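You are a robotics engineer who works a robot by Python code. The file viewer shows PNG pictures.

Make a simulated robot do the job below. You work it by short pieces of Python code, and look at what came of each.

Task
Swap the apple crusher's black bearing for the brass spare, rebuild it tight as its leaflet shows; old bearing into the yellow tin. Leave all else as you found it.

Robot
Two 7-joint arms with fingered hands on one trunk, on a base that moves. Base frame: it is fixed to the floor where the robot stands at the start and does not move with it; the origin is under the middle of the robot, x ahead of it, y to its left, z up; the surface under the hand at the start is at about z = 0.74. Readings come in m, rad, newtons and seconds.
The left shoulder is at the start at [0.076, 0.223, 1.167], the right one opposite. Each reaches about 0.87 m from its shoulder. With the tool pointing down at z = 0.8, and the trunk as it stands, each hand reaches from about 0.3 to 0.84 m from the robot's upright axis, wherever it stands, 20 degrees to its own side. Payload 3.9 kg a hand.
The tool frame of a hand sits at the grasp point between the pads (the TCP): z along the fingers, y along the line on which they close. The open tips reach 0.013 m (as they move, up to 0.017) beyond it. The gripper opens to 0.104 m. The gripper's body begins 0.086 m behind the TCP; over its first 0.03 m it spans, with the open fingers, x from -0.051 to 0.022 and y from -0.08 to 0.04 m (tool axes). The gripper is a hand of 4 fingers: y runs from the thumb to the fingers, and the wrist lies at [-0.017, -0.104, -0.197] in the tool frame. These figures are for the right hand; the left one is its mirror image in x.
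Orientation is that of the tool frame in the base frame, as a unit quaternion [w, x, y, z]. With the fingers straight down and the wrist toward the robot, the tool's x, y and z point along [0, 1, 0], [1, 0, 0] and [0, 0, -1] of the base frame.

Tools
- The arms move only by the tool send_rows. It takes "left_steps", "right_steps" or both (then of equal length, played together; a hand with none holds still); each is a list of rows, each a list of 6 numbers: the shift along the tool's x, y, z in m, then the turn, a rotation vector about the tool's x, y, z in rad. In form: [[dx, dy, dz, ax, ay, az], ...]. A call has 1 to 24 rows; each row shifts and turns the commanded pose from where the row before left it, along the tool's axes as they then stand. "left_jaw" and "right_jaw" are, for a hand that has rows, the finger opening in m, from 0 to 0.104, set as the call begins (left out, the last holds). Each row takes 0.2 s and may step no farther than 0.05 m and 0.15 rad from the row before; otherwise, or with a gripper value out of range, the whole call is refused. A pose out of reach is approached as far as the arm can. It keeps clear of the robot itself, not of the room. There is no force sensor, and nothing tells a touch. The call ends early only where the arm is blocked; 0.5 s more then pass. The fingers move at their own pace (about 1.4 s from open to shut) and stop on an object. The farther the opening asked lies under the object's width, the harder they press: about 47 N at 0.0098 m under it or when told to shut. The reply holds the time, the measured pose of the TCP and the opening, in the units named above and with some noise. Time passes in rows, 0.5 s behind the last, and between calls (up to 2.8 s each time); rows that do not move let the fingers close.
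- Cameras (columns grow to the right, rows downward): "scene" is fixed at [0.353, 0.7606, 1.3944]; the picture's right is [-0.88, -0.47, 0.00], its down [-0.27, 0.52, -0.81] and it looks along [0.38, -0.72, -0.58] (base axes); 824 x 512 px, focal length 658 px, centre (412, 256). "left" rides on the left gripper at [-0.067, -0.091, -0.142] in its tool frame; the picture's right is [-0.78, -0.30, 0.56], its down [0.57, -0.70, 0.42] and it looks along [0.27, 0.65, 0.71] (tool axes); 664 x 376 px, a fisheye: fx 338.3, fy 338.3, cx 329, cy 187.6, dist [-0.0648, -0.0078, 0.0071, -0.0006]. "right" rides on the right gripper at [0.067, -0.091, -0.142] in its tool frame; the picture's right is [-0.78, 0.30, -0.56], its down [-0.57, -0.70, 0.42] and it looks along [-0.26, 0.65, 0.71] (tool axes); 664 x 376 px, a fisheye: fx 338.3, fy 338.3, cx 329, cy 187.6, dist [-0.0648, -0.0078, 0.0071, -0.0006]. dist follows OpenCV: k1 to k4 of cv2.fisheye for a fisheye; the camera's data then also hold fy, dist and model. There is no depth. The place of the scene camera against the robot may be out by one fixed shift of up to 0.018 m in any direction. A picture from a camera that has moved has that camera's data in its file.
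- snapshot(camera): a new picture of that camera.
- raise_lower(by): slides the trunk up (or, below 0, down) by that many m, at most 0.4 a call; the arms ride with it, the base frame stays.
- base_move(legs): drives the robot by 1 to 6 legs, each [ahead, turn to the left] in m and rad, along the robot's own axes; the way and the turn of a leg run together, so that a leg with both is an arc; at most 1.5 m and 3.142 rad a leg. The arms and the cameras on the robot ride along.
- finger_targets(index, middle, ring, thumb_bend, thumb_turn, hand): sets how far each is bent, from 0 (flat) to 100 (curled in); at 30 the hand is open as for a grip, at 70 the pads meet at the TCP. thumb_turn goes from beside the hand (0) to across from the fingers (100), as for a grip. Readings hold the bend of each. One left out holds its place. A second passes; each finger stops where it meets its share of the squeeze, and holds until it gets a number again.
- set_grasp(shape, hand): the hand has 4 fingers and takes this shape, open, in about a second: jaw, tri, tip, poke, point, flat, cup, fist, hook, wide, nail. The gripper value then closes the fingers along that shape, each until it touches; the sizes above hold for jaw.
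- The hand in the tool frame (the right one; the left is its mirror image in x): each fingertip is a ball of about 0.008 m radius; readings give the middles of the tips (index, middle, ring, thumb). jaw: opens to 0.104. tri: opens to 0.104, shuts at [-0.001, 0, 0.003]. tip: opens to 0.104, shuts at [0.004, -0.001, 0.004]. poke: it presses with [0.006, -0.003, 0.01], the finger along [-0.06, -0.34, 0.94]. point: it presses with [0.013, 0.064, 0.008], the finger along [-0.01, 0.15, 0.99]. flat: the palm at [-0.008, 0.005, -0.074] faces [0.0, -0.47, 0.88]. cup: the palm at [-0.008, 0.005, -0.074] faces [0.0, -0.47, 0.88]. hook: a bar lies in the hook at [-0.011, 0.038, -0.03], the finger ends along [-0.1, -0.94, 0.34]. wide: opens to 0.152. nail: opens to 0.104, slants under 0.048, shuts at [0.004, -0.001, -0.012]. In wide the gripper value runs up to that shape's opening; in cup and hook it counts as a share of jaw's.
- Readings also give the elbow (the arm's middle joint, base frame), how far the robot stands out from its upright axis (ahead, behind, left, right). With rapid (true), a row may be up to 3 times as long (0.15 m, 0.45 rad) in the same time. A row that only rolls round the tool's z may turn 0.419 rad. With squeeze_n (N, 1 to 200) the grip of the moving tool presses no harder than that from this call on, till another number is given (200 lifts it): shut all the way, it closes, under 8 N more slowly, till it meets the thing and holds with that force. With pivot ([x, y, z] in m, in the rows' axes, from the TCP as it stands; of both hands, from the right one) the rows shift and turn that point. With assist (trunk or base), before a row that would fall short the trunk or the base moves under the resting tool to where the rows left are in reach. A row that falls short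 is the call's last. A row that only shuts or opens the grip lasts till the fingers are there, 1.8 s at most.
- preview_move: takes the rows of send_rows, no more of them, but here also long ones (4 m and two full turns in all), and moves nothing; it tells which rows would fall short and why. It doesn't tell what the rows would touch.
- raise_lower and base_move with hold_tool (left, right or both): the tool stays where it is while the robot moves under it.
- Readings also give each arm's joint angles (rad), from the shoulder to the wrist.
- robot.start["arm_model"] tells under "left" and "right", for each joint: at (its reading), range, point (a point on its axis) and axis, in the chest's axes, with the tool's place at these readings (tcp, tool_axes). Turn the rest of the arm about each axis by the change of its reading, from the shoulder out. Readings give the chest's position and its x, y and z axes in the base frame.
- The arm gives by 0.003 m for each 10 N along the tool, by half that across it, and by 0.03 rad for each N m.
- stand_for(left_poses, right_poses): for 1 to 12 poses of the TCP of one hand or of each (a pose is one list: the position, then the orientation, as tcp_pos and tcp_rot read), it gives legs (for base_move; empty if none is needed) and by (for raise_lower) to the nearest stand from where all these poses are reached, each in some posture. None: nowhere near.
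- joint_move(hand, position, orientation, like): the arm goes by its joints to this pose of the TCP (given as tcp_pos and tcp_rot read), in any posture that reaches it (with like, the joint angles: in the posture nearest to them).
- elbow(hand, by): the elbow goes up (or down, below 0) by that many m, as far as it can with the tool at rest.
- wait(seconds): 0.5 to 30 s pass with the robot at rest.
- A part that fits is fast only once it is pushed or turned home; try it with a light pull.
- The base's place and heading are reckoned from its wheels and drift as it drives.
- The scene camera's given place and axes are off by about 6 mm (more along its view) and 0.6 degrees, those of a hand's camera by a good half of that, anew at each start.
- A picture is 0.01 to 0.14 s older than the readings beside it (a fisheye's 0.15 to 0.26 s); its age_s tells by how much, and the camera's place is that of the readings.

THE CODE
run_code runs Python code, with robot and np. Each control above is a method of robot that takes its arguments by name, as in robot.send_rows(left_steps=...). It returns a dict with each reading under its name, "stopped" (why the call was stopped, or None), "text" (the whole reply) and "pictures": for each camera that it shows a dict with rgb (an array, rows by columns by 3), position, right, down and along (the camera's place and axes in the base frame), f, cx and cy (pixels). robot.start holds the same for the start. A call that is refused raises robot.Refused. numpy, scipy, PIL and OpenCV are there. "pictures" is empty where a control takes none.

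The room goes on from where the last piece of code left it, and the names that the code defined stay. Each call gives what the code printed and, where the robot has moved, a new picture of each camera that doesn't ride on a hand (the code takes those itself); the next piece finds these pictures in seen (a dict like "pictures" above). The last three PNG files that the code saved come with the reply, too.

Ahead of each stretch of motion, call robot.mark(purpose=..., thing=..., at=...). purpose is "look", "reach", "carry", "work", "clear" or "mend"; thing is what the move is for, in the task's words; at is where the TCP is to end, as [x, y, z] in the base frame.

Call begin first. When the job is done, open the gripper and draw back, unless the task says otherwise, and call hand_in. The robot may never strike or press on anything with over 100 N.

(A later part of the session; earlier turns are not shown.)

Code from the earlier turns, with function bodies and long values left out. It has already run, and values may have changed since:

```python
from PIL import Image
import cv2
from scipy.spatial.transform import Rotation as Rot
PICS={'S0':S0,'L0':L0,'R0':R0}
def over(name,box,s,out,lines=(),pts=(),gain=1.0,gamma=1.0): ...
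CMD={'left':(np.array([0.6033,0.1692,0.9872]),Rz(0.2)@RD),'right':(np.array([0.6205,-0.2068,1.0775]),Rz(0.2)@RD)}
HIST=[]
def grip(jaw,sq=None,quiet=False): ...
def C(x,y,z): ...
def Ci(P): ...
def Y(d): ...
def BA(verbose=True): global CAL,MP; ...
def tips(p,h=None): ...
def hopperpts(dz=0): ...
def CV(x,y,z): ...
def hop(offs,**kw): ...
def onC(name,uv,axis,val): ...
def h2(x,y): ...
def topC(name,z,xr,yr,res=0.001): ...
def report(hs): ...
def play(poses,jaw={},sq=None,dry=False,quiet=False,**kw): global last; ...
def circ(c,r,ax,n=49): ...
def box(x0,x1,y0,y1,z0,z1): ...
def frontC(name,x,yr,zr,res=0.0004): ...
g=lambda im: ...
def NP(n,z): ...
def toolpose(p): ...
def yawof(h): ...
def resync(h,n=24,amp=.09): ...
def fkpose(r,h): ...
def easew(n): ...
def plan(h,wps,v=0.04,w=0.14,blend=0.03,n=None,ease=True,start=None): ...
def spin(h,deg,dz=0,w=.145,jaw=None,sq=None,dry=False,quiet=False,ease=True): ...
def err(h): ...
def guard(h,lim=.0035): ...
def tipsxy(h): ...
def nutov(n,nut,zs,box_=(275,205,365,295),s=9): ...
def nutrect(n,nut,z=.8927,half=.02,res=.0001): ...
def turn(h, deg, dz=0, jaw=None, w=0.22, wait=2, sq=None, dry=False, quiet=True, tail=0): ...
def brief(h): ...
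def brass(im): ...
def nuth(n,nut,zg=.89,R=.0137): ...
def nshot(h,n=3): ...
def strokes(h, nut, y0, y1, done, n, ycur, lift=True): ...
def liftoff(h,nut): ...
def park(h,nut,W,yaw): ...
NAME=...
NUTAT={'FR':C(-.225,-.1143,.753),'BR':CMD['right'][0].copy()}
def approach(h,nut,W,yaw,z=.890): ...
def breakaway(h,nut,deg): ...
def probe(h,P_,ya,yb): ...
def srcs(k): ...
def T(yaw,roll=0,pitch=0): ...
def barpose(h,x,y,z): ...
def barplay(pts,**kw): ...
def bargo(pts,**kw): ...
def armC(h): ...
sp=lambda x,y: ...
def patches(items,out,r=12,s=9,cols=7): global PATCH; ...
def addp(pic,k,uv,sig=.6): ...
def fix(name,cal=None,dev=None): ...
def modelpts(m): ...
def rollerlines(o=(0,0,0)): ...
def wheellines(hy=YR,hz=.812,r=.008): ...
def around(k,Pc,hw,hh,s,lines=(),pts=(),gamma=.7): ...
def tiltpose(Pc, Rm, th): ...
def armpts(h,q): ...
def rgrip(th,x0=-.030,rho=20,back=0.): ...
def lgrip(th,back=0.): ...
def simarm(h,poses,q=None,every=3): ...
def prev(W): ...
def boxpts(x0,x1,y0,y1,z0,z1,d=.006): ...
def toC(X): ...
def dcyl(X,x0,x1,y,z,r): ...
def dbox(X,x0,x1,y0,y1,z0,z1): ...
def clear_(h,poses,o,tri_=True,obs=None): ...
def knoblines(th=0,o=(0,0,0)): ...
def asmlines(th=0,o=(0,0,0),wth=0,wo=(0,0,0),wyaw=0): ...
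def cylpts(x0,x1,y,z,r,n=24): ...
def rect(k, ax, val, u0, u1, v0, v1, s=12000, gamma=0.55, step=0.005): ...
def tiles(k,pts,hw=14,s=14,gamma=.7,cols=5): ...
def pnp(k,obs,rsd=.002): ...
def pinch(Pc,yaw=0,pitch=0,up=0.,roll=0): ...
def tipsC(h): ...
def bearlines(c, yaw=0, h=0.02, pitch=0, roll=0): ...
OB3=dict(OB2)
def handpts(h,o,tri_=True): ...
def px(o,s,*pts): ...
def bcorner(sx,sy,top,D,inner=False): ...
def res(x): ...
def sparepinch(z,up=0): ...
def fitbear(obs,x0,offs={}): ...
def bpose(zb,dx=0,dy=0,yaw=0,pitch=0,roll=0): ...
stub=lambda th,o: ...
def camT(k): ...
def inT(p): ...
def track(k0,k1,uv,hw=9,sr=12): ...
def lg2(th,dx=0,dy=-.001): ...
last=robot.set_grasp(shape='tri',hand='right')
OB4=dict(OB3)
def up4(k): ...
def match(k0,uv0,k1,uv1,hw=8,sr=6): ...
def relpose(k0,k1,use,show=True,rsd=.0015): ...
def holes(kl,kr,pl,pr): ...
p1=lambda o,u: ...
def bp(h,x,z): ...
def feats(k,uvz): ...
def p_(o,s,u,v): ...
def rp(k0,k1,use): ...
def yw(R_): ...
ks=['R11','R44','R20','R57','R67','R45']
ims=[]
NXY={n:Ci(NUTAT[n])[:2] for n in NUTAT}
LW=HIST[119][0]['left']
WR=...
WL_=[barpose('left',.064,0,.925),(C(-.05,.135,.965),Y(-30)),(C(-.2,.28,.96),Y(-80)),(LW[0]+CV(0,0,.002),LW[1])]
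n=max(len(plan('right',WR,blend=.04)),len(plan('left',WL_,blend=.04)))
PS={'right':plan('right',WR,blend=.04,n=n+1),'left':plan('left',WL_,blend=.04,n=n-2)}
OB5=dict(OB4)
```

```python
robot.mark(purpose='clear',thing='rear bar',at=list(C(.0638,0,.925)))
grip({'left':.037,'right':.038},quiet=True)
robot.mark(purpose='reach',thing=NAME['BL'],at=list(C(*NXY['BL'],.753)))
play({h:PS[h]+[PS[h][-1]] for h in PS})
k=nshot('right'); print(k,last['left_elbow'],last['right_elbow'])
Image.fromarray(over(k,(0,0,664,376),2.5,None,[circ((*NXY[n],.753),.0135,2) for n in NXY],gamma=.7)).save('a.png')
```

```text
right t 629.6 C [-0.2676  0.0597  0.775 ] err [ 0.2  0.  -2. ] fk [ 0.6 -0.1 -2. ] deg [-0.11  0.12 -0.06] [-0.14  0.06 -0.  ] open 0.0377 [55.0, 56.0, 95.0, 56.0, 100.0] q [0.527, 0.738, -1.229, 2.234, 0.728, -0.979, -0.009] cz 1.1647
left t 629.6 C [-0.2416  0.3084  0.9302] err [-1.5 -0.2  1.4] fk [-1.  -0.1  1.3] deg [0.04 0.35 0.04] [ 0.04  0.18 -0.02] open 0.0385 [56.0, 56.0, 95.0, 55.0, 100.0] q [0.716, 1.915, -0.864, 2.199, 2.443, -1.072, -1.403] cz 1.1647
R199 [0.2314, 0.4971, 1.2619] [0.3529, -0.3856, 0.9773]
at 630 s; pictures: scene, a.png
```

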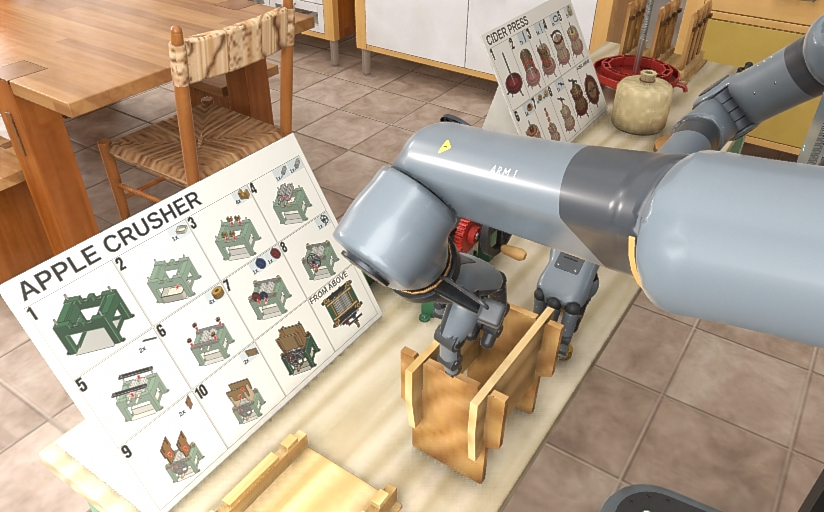

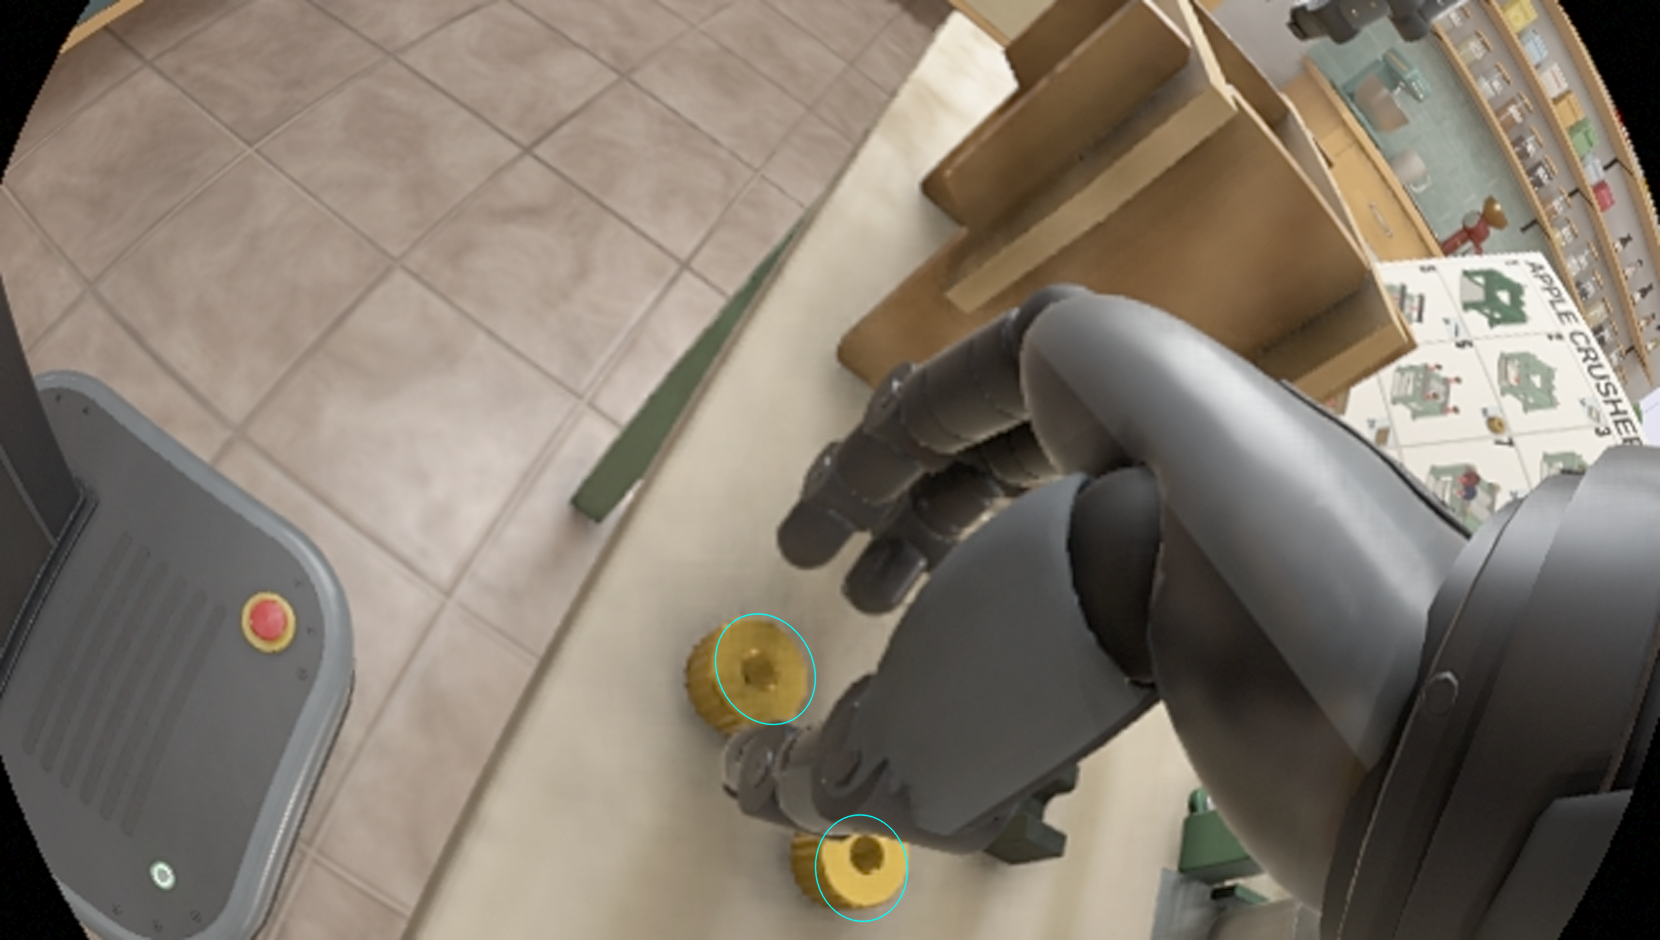

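```python
def picknut(nut,xy,yaw=90,z=.7545):
    h='right'; play({h:[(C(*xy,zz),Y(yaw)) for zz in(.768,.759,z+.0005,z,z)]},quiet=True); brief(h); guard(h,.004)
    grip({h:.0185},quiet=True); brief(h)
    assert last['right_opening']>.016
def carrynut(nut,xy,W,yaw,tgt,yaw0=90,z=.9127):
    h='right'; robot.mark(purpose='carry',thing=NAME[nut],at=list(C(*tgt,.8975)))
    ps=[(C(*xy,zz),Y(yaw0)) for zz in(.757,.765)]
    ps+=plan(h,[(C(*xy,.82),Y(yaw0))]+W+[(C(*tgt,.945),Y(yaw)),(C(*tgt,z+.003),Y(yaw))],blend=.04,start=ps[-1])+[(C(*tgt,z),Y(yaw))]*3
    assert play({h:ps},dry=True)
    clear_(h,ps[3:-4],.02,True,obs=OB5)
    return ps
def cmpnut(k,ref):
    ims=[]
    for n in(k,)+tuple(ref):
        im=over(n,(265,210,365,310),6,None,gamma=.7); cv2.putText(im,n,(5,20),0,.6,(255,0,255),2); ims.append(im)
    return np.hstack(ims)
xy=NXY['BL']+[-.0012,0]
TG={'BL':np.array([.064,.0848]),'FL':np.array([-.0643,.0860]),'BR':np.array([.0636,-.0859]),'FR':np.array([-.0644,-.0859])}
picknut('BL',xy)
ps=carrynut('BL',xy,[(C(-.21,.07,.93),Y(94)),(C(-.05,.08,.95),Y(102))],105,TG['BL'])
play({'right':ps}); k=nshot('right'); print(k)
Image.fromarray(cmpnut(k,('R77','R54'))).save('a.png')
Image.fromarray(np.hstack([over(n,(0,0,664,376),1.5,None,gamma=.7) for n in(k,'R77')])).save('b.png')
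```

```text
right t 630.7 yaw 90 z 0.7545 err [ 0.4 -0.6 -1.2] dyaw -0.02 open 0.0377 [[9.6, 27.4, 3.7], [-10.7, 27.1, 4.5], [0.3, -27.9, 2.5]]
right t 632.0 yaw 90 z 0.7545 err [ 0.4 -0.6 -1.1] dyaw -0.02 open 0.0184 [[8.0, 16.2, 4.3], [-10.5, 17.1, 3.9], [-0.4, -18.8, 3.7]]
19 rows: ok
right {'red': (0.0393, 5), 'frame': (0.0427, 11), 'studs': (0.0169, 11), 'hopper': (0.0503, 1), 'table': (0.0708, 0), 'lroll': (0.0351, 11), 'wheel': (0.0448, 5), 'hub': (0.0818, 4), 'knob': (0.0872, 0), 'rroll': (0.067, 11), 'ring': (0.1741, 0), 'leaflet': (0.0079, 11)}
right t 636.4 C [0.064  0.0848 0.9127] err [ 0.6 -1.1 -1.6] fk [ 0.8 -0.4 -1. ] deg [ 0.02 -0.23 -0.27] [-0.04 -0.26 -0.27] open 0.0198 [64.0, 63.0, 97.0, 62.0, 100.0] q [1.356, 0.208, -0.805, 0.649, 1.635, -1.384, -1.166] cz 1.1647
R200
at 636 s; pictures: scene, a.png, b.png
```

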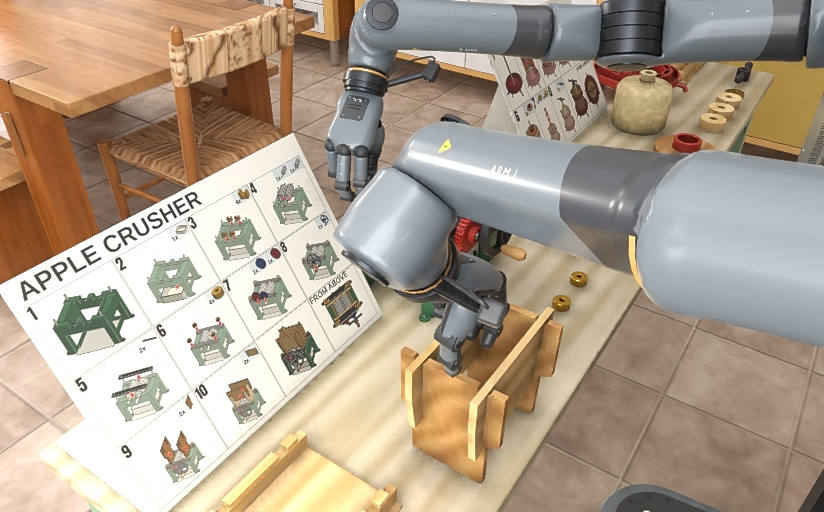

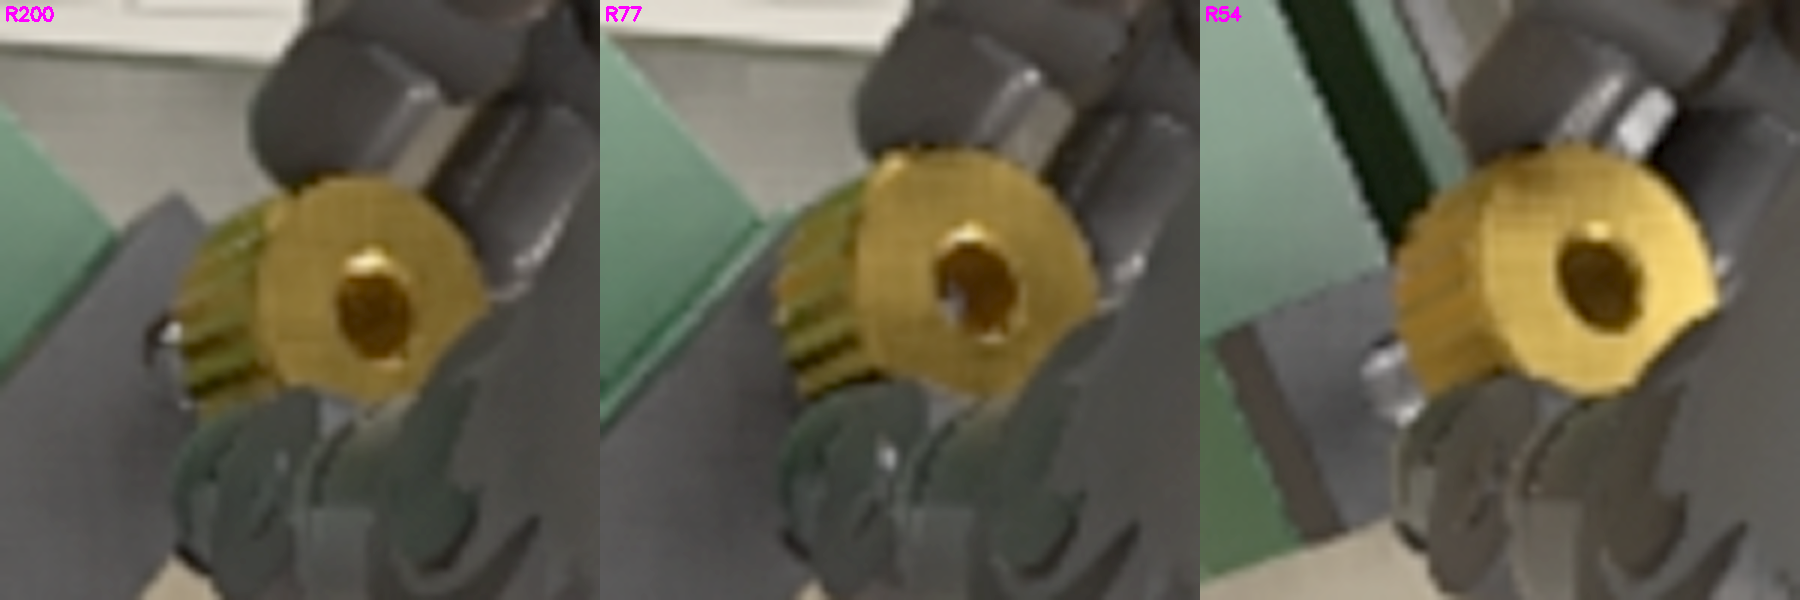

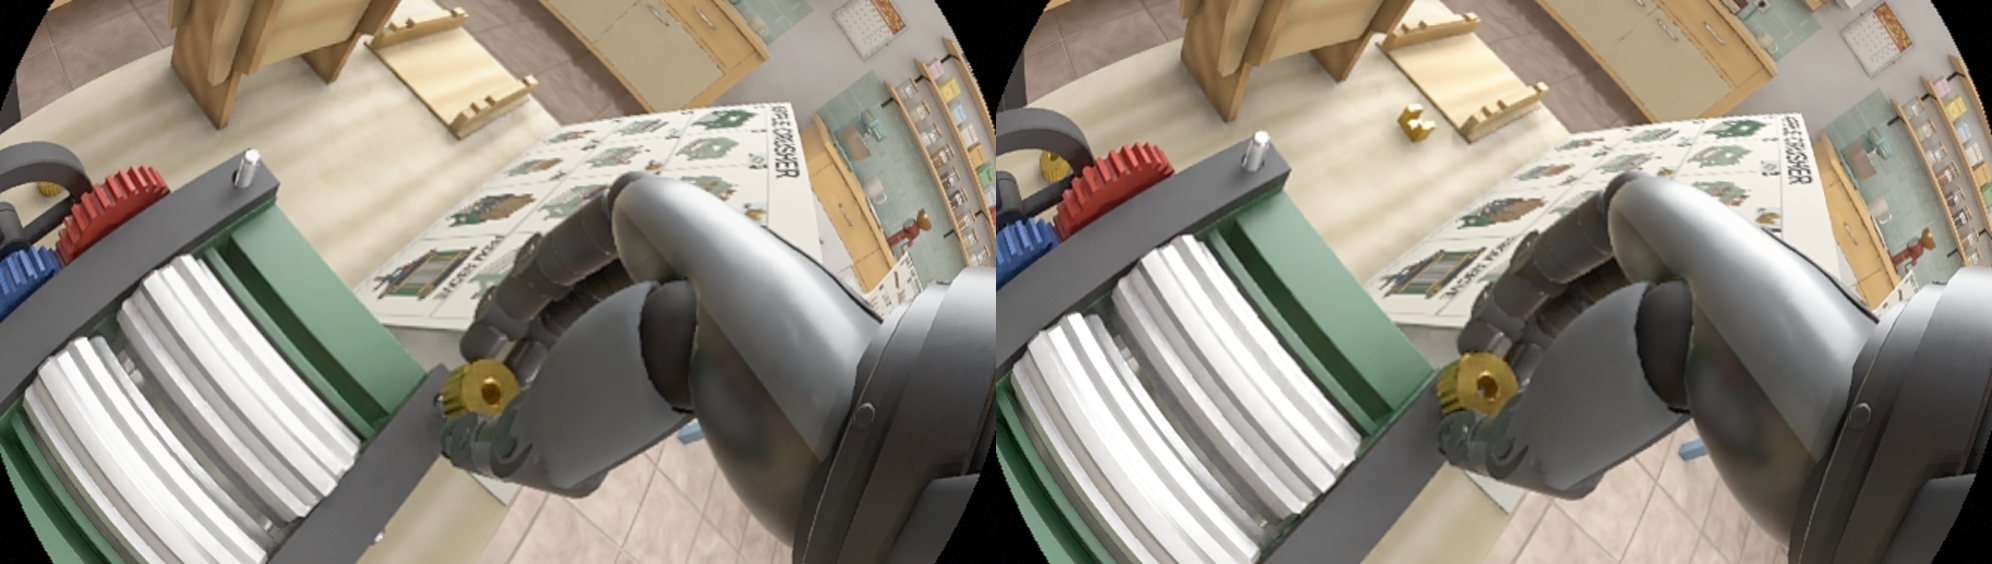

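```python
print(tipsxy('right'),last['right_fingertips'])
for i in (117,118,72,48,91): print(i,HIST[i][1]['right_fingertips'])
def nutlines(k,x,R=.0135,H=.0125):
    P_,R_=PICS[k]['tp']; t=np.linspace(0,2*np.pi,49); Q=Rot.from_rotvec([x[3],x[4],0]).as_matrix()
    return [[P_+R_@(np.array(x[:3])+Q@np.array([r*np.cos(a),r*np.sin(a),z])) for a in t] for r,z in((R,-H/2),(R,H/2),(.0046,-H/2))]
ims=[]
for n in(k,'R77','R54','R40'):
    im=over(n,(285,225,355,295),13,None,nutlines(n,[0,0,.00625,0,0]),gamma=.7); cv2.putText(im,n,(5,20),0,.6,(255,0,255),2); ims.append(im)
Image.fromarray(np.vstack([np.hstack(ims[:2]),np.hstack(ims[2:])])).save('a.png')
```

```text
[[8.0, 16.2, 4.3], [-10.5, 17.1, 3.9], [-0.1, -20.0, 3.3]] [[0.008, 0.0162, 0.0043], [-0.0105, 0.0171, 0.0039], [-0.0301, -0.0067, -0.0572], [-0.0001, -0.02, 0.0033]]
117 [[0.0079, 0.0169, 0.004], [-0.0112, 0.0157, 0.0029], [-0.0304, -0.0058, -0.062], [-0.0003, -0.0188, 0.0026]]
118 [[0.0086, 0.0159, 0.0032], [-0.0114, 0.015, 0.0033], [-0.0299, -0.004, -0.0637], [-0.0003, -0.0188, 0.0026]]
72 [[0.0074, 0.0171, 0.0041], [-0.0113, 0.0172, 0.0032], [-0.0307, -0.0046, -0.0644], [-0.0009, -0.0183, 0.0025]]
48 [[0.0078, 0.0169, 0.0038], [-0.0109, 0.0182, 0.0027], [-0.0298, -0.0044, -0.0606], [0.0003, -0.0183, 0.0028]]
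91 [[0.0085, 0.0168, 0.0039], [-0.0112, 0.016, 0.0028], [-0.0305, -0.0062, -0.0605], [0.0, -0.0178, 0.0031]]
at 636 s; pictures: a.png
```

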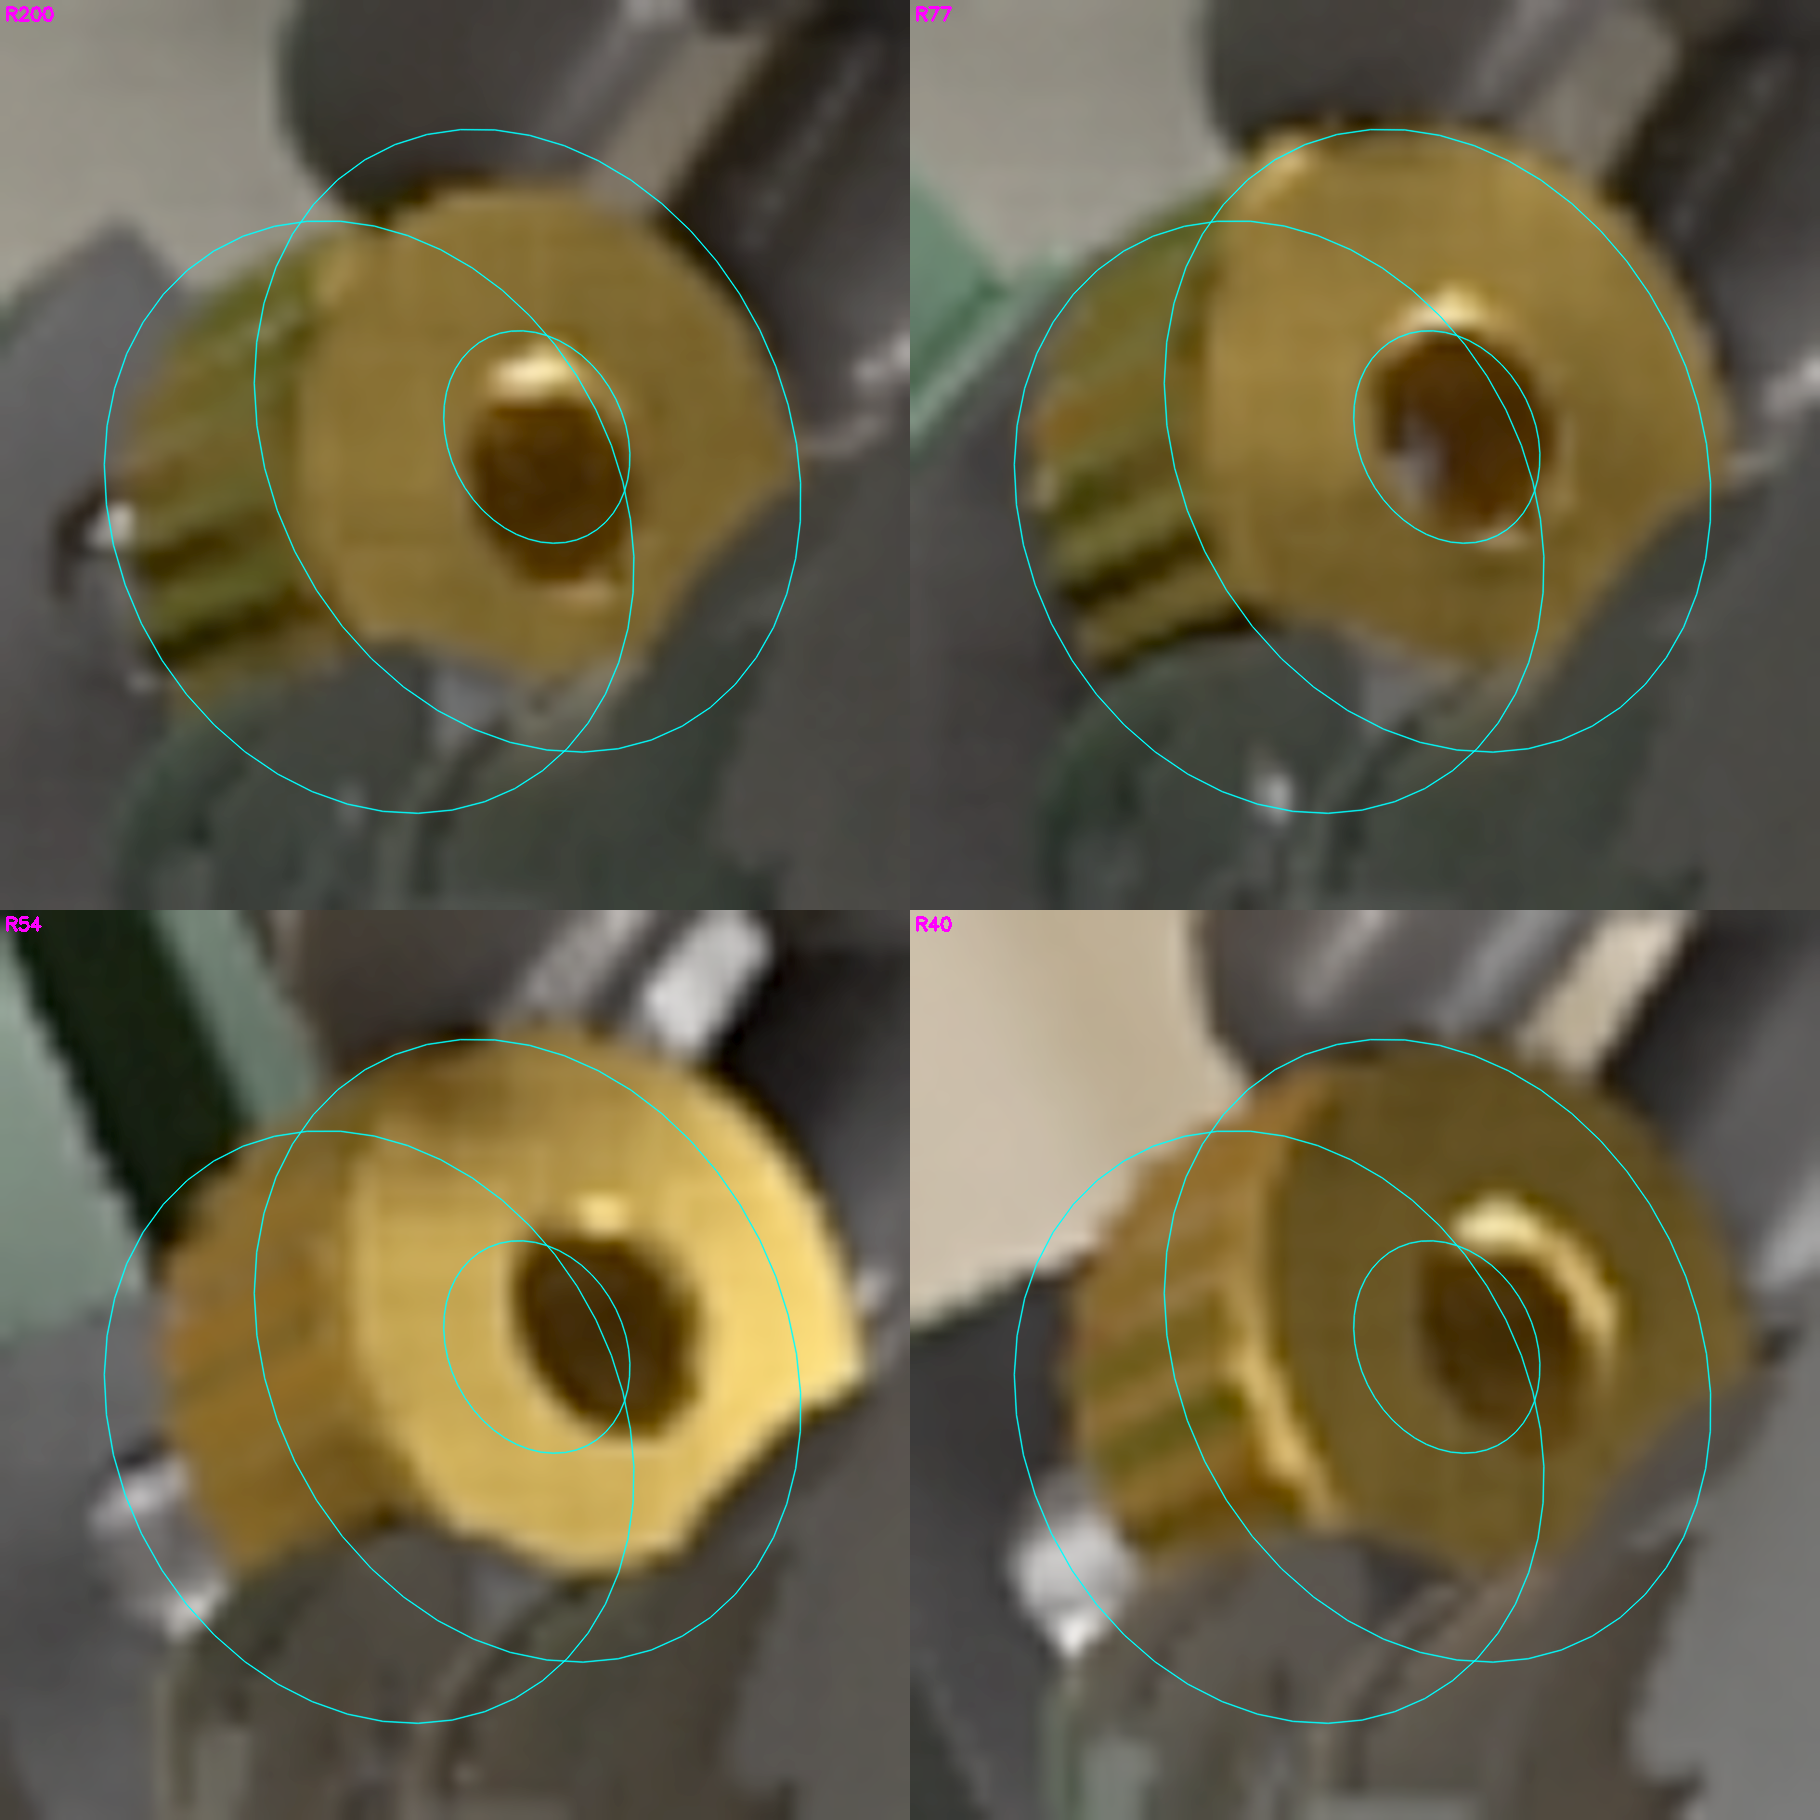

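```python
def studlines(xy,r=.004): return [circ((*xy,.8797),.0048,2),circ((*xy,.8958),r,2)]
BARL=[[C(sx*.064+dx,y,.8797) for y in np.linspace(-.098,.098,30)] for sx in(-1,1) for dx in(-.012,.012)]+[[C(sx*.064+dx,sy*.098,.8797) for dx in(-.012,.012)] for sx in(-1,1) for sy in(-1,1)]
SL=sum([studlines((sx*.064,sy*.0855)) for sx in(-1,1) for sy in(-1,1)],[])
for n,uv,zt in((k,(327.0,261.4),.0004),('R77',(327.2,257.6),.001),('R54',(331.2,257.2),-.003),('R40',(331.6,257.5),-.003)):
    tp=Ci(PICS[n]['tp'][0]); print(n,tp.round(4),onC(n,uv,2,tp[2]-zt).round(4))
Image.fromarray(np.vstack([np.hstack([around(n,C(.064,.085,.885),50,50,9,BARL+SL),around(n,C(-.064,.085,.885),50,50,9,BARL+SL)]) for n in(k,'R77')])).save('a.png')
```

```text
R200 [0.0647 0.0841 0.9116] [0.0665 0.0833 0.9112]
R77 [0.0644 0.085  0.902 ] [0.0651 0.0866 0.901 ]
R54 [ 0.0625 -0.0866  0.9112] [ 0.0633 -0.0854  0.9142]
R40 [-0.0634 -0.0867  0.9127] [-0.0647 -0.0856  0.9157]
at 636 s; pictures: a.png
```

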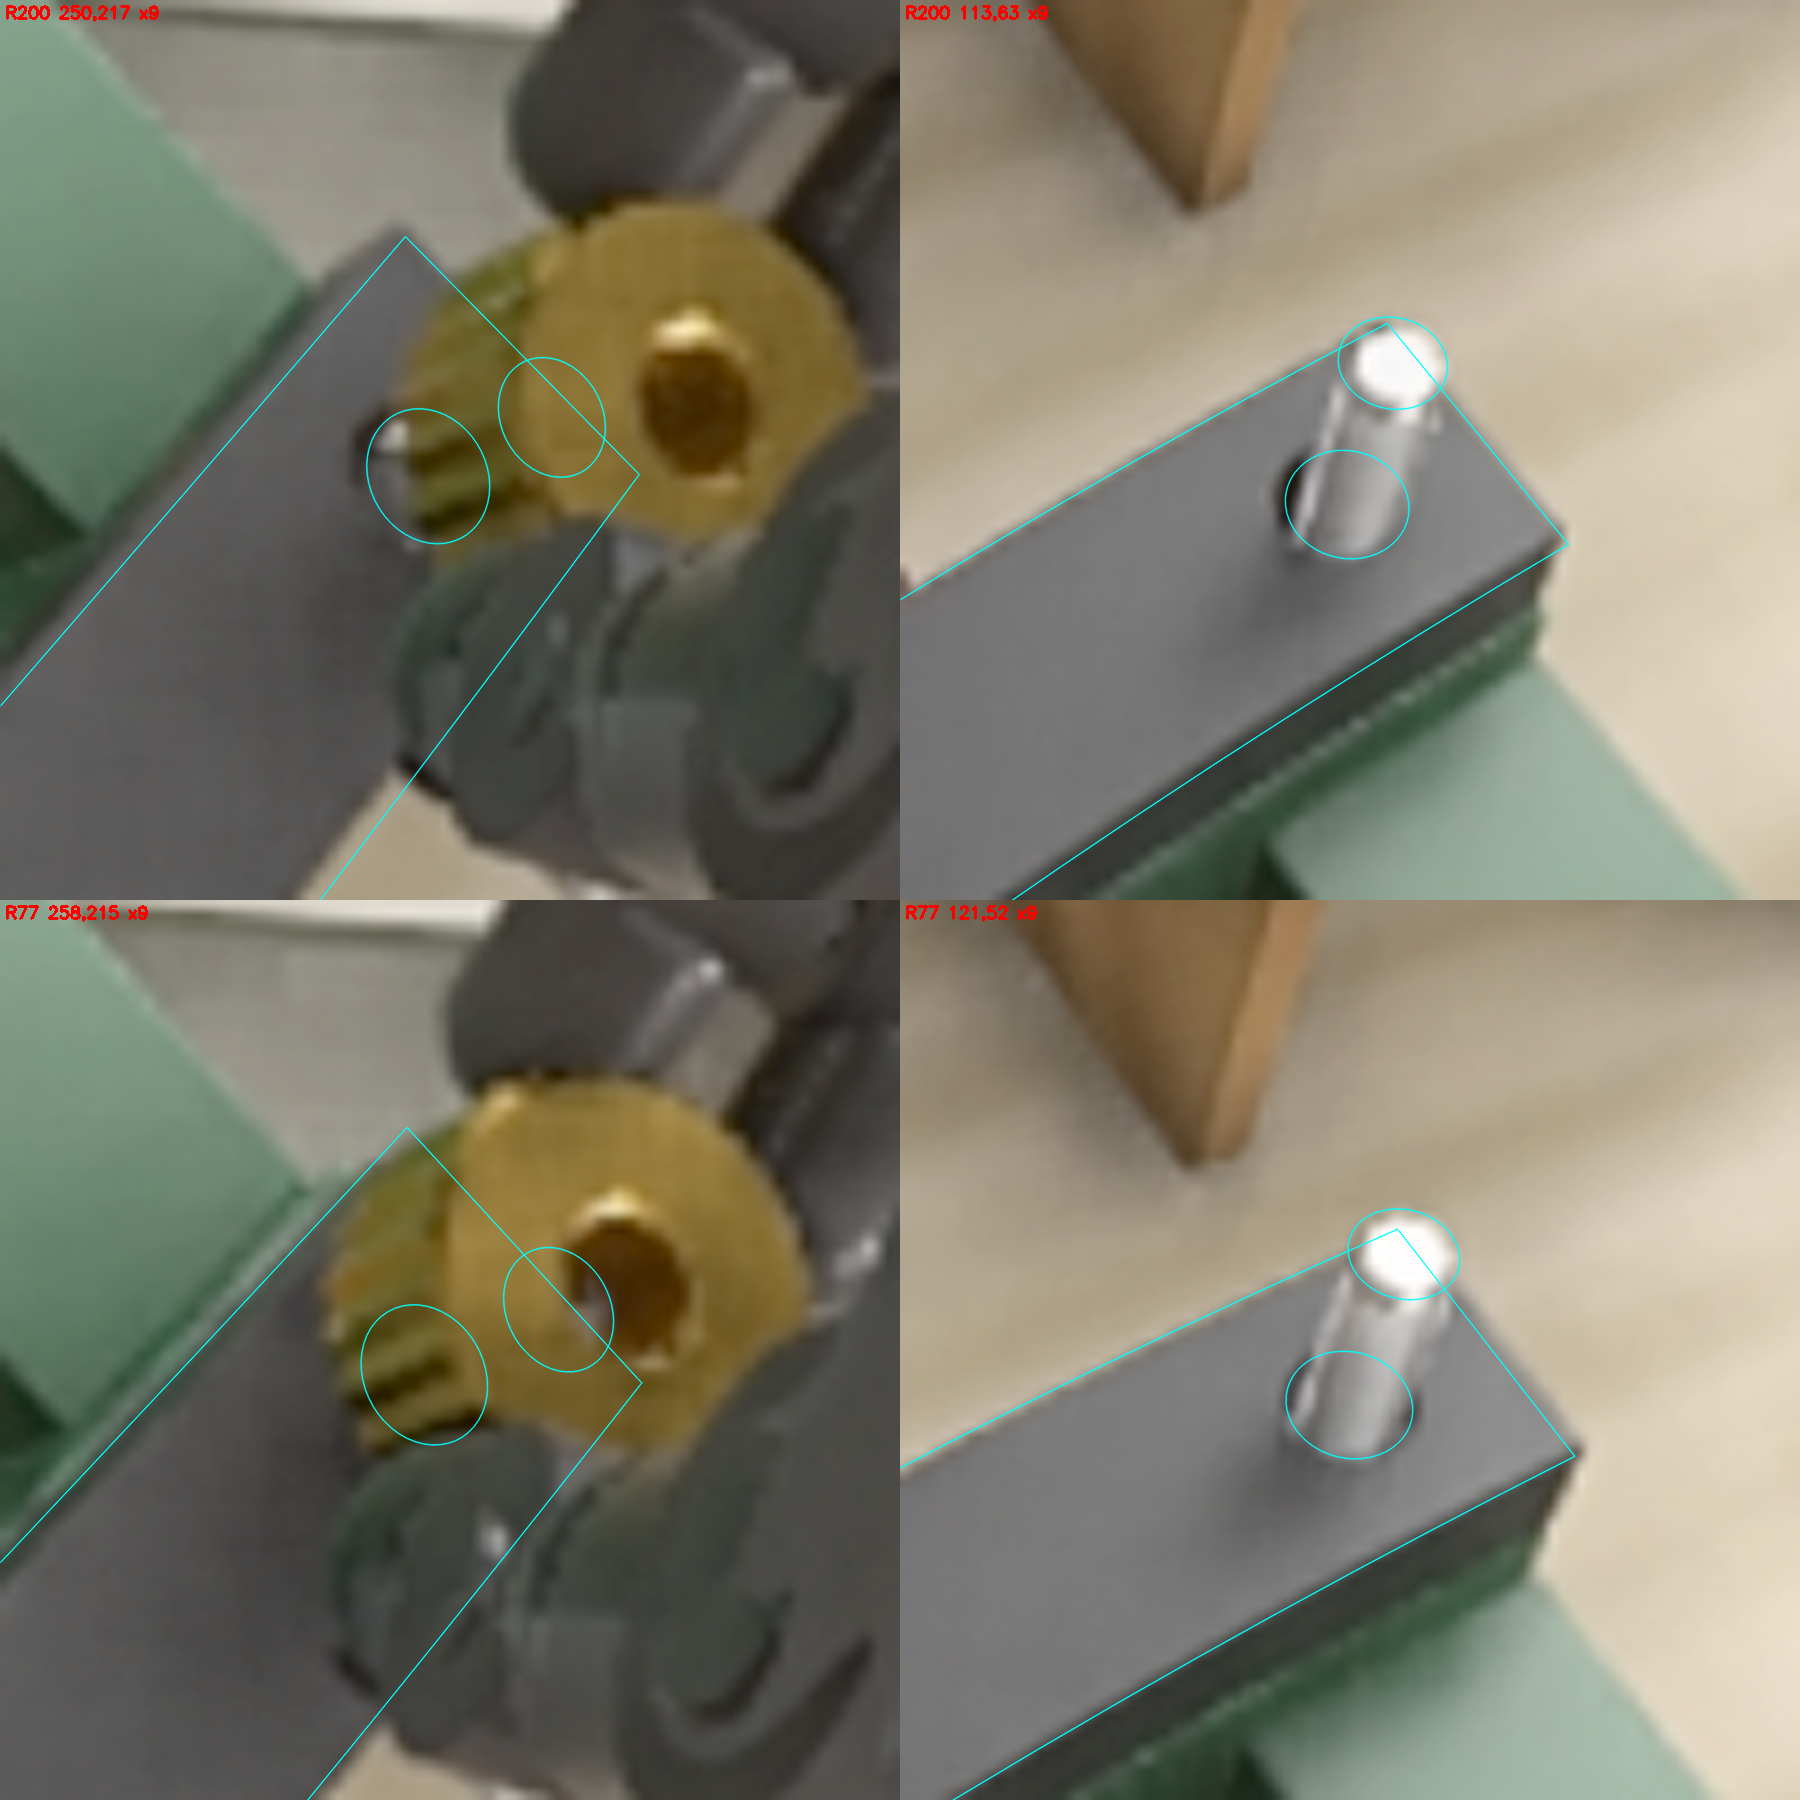

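```python
t2=TG['BL']+[-.0019,.0015]
play({'right':[(C(*t2,z),Y(105)) for z in(.9122,.911,.909,.907,.9055,.9045,.9045,.9045)]}); k=nshot('right'); print(k)
Image.fromarray(cmpnut(k,('R77','R200'))).save('a.png')
```

```text
right t 638.5 C [0.0621 0.0863 0.9045] err [-0.4  0.4 -1. ] fk [-0.3 -1.1 -2.3] deg [ 0.02 -0.23 -0.27] [-0.09 -0.18 -0.26] open 0.0189 [63.0, 63.0, 98.0, 62.0, 100.0] q [1.335, 0.209, -0.81, 0.668, 1.628, -1.372, -1.162] cz 1.1647
R201
at 638 s; pictures: scene, a.png
```

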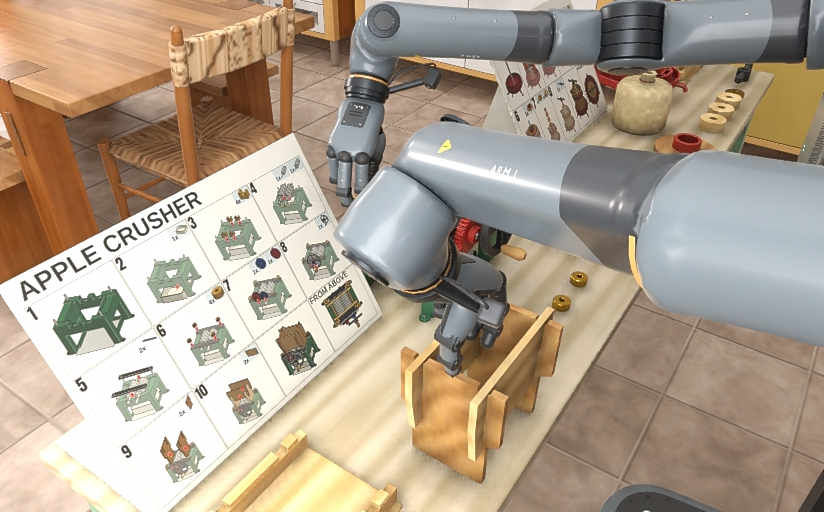

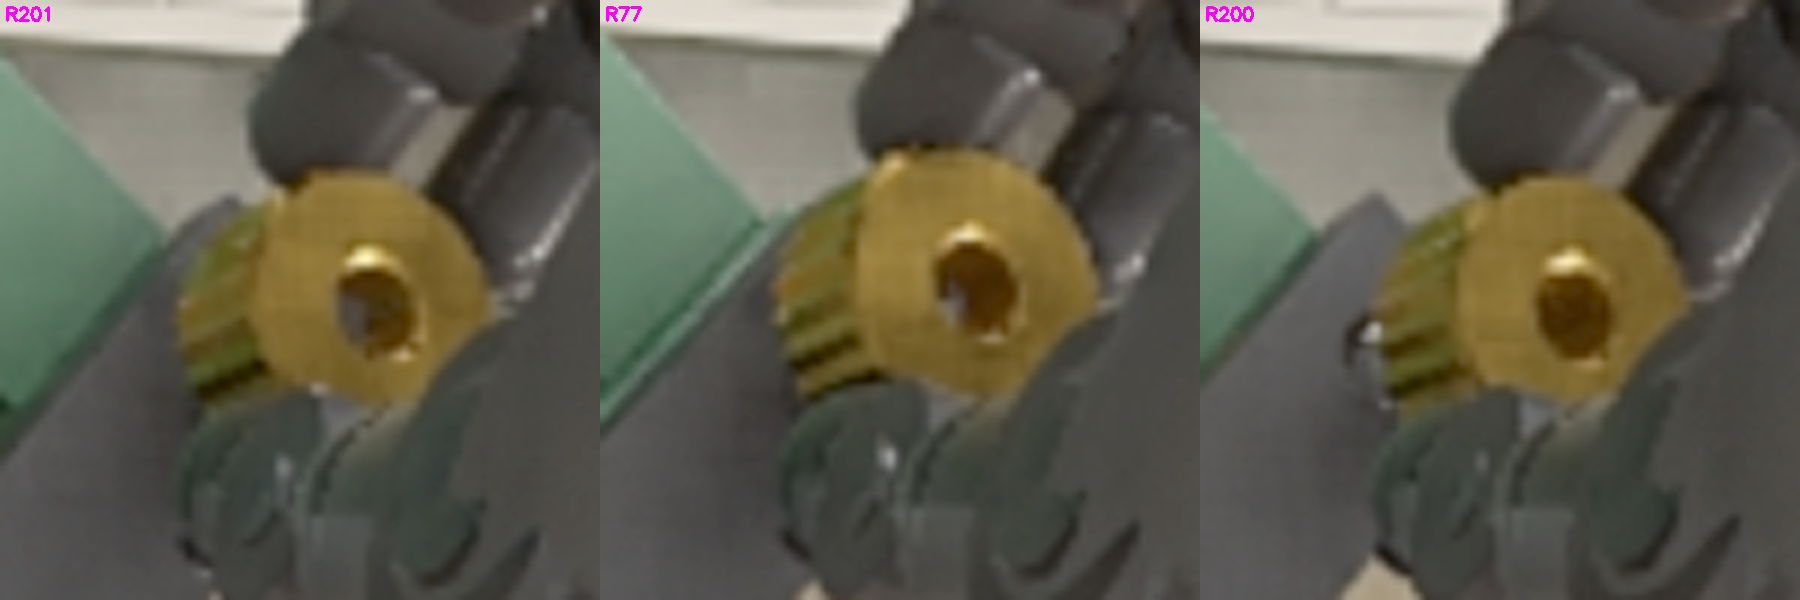

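```python
h='right'
robot.mark(purpose='work',thing=NAME['BL'],at=list(C(*TG['BL'],.890)))
def nutdown(nut,t2,yaw,z0,z1=.8982):
    play({h:[(C(*(t2+(TG[nut]-t2)*s),z0+(z1-z0)*s),Y(yaw)) for s in(.2,.5,.8,1)]},quiet=True); brief(h); guard(h,.004)
nutdown('BL',t2,105,.9045)
turn(h,-168,dz=-.0012,w=.24,wait=0,tail=1); brief(h); guard(h,.0045)
k=nshot(h); print(k,(nuth(k,'BL')-.878)*1000)
Image.fromarray(cmpnut(k,('R201','R67'))).save('a.png')
```

```text
right t 639.8 yaw 105 z 0.8982 err [-0.9  0.3  0.1] dyaw -0.29 open 0.0188 [[8.0, 16.2, 4.3], [-11.5, 17.6, 3.5], [-0.5, -18.0, 3.2]]
right t 643.7 yaw -63 z 0.8970 err [-0.5 -1.1 -0.1] dyaw 0.02 open 0.0188 [[8.0, 16.2, 4.3], [-10.9, 17.2, 3.9], [-0.9, -21.9, 2.9]]
R202 7.526860964250037
at 644 s; pictures: scene, a.png
```

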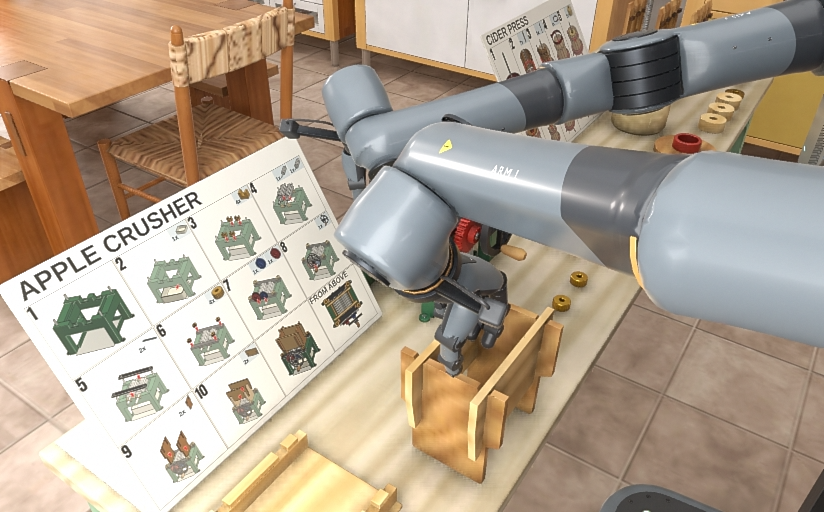

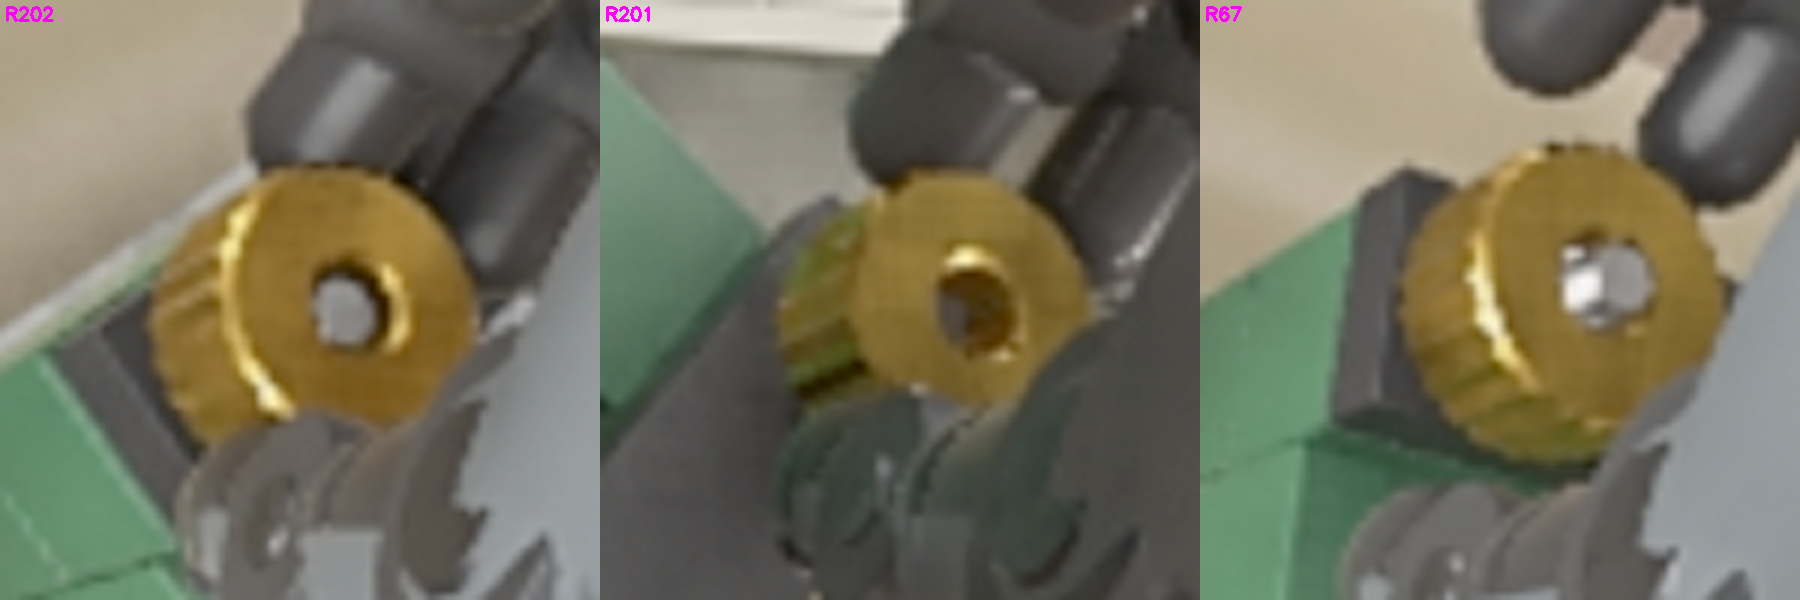

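```python
for nut,ks in(('BL',range(67,78)),('FL',range(57,65)),('BR',range(44,55)),('FR',[11,12,20,22,23,25,26,27,28,30,31,32,33,34,35,36,38,39])):
    print(nut,[(i,yw(PICS['R%d'%i]['tp'][1]),round((nuth('R%d'%i,nut)-.878)*1000,1)) for i in ks])
```

```text
BL [(67, -15, np.float64(3.1)), (68, 107, np.float64(3.8)), (69, 107, np.float64(6.0)), (70, 107, np.float64(4.9)), (71, 107, np.float64(6.7)), (72, 107, np.float64(6.8)), (73, 107, np.float64(5.8)), (74, 107, np.float64(6.9)), (75, 107, np.float64(8.5)), (76, 107, np.float64(9.7)), (77, 107, np.float64(13.6))]
FL [(57, -15, np.float64(1.8)), (58, -135, np.float64(5.9)), (59, -135, np.float64(6.9)), (60, -135, np.float64(6.9)), (61, -135, np.float64(8.2)), (62, -135, np.float64(8.2)), (63, -135, np.float64(10.9)), (64, -135, np.float64(25.6))]
BR [(44, -45, np.float64(5.0)), (45, -44, np.float64(2.9)), (46, -100, np.float64(2.7)), (47, 125, np.float64(2.5)), (48, 130, np.float64(3.8)), (49, 130, np.float64(4.1)), (50, 130, np.float64(6.0)), (51, 130, np.float64(7.0)), (52, 129, np.float64(8.4)), (53, 129, np.float64(10.3)), (54, 129, np.float64(25.4))]
FR [(11, -45, np.float64(5.2)), (12, -35, np.float64(3.0)), (20, 0, np.float64(2.0)), (22, 0, np.float64(4.4)), (23, 7, np.float64(2.0)), (25, 52, np.float64(4.2)), (26, 133, np.float64(3.0)), (27, -155, np.float64(5.4)), (28, -25, np.float64(4.4)), (30, -155, np.float64(5.4)), (31, -25, np.float64(5.4)), (32, -155, np.float64(6.1)), (33, -25, np.float64(5.3)), (34, -155, np.float64(8.4)), (35, -35, np.float64(6.7)), (36, -145, np.float64(8.3)), (38, -35, np.float64(7.9)), (39, -144, np.float64(11.9))]
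at 644 s; pictures: none, as the robot has not moved
```

```python
def dyaw(h): return float(np.degrees(Rot.from_matrix(fkpose(last,h)[1]@CMD[h][1].T).as_rotvec()[2]))
def shiftxy(h,xy):
    # folded into the next rewind
    return C(*xy,CMD[h][0][2])-CMD[h][0]
def turn2(h,deg,P1,jaw,w,wait=2,tail=0):
    a=abs(np.radians(deg)); head=[.06,.13]; end=[.13,.08,.03]
    m=int(np.ceil((a-sum(head)-sum(end))/w))
    if m<1: st=np.array(head+end)*a/(sum(head)+sum(end)); zw=np.ones(5)
    else: st=np.r_[head,np.full(m,(a-sum(head)-sum(end))/m),end]; zw=(st<.149).astype(float)
    s=np.r_[np.zeros(wait),np.cumsum(st),np.full(tail,a)]*np.sign(deg); z=np.r_[np.zeros(wait),np.cumsum(zw)/zw.sum(),np.ones(tail)]
    P_,R_=CMD[h]; ax=-R_[:,2]
    return play({h:[(P_+zz*(P1-P_),Rot.from_rotvec(ax*t).as_matrix()@R_) for t,zz in zip(s,z)]},{h:jaw},quiet=True)
YC={}
def screwin(nut,y0,y1,n,ycur):
    ks=[]
    for i in range(n):
        dz=(y1-y0)/360*.0015
        turn2(h,y1-ycur,C(*TG[nut],.8948+dz),.037,.28); guard(h)
        turn(h,y0-y1,dz=-dz,jaw=.0185,w=.26,tail=1); ycur=y0
        k=nshot(h); ks.append(k); print(k,end=' '); brief(h); guard(h,.0045)
        if abs(dyaw(h))>.9: print('resists'); break
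    return ks
def strip(ks,s=8,cols=4):
    ims=[]
    for n in ks:
        im=over(n,(295,230,355,290),s,None,gamma=.7); cv2.putText(im,n,(5,20),0,.6,(255,0,255),2); ims.append(im)
    while len(ims)%cols: ims.append(np.zeros_like(ims[0]))
    return np.vstack([np.hstack(ims[i:i+cols]) for i in range(0,len(ims),cols)])
TG['BL']=np.array([.064,.0852])
ks=screwin('BL',-63,107,5,-63)
Image.fromarray(strip(['R202']+ks+['R67','R45'])).save('a.png')
```

```text
R203 right t 653.5 yaw -63 z 0.8948 err [-0.7 -0.7 -1.3] dyaw -0.18 open 0.0201 [[7.6, 16.5, 3.3], [-11.3, 15.0, 2.3], [-1.5, -19.7, 2.9]]
R204 right t 663.1 yaw -63 z 0.8948 err [-0.4  0.5  0.1] dyaw -0.25 open 0.0213 [[8.0, 17.1, 3.7], [-10.7, 15.8, 2.9], [0.0, -19.9, 2.9]]
R205 right t 673.0 yaw -63 z 0.8948 err [-1.6 -0.1 -0.9] dyaw 0.27 open 0.0203 [[7.3, 16.0, 3.9], [-11.5, 15.1, 2.6], [-0.8, -20.7, 2.9]]
R206 right t 682.8 yaw -63 z 0.8948 err [ 0.3  0.5 -1. ] dyaw -0.20 open 0.0205 [[7.7, 16.2, 4.3], [-10.7, 16.8, 2.8], [0.1, -18.3, 3.4]]
R207 right t 692.6 yaw -63 z 0.8948 err [-2.1 -0.5 -1.3] dyaw -0.26 open 0.0187 [[7.4, 15.4, 3.4], [-10.6, 12.9, 2.3], [-1.0, -19.2, 1.9]]
at 693 s; pictures: scene, a.png
```

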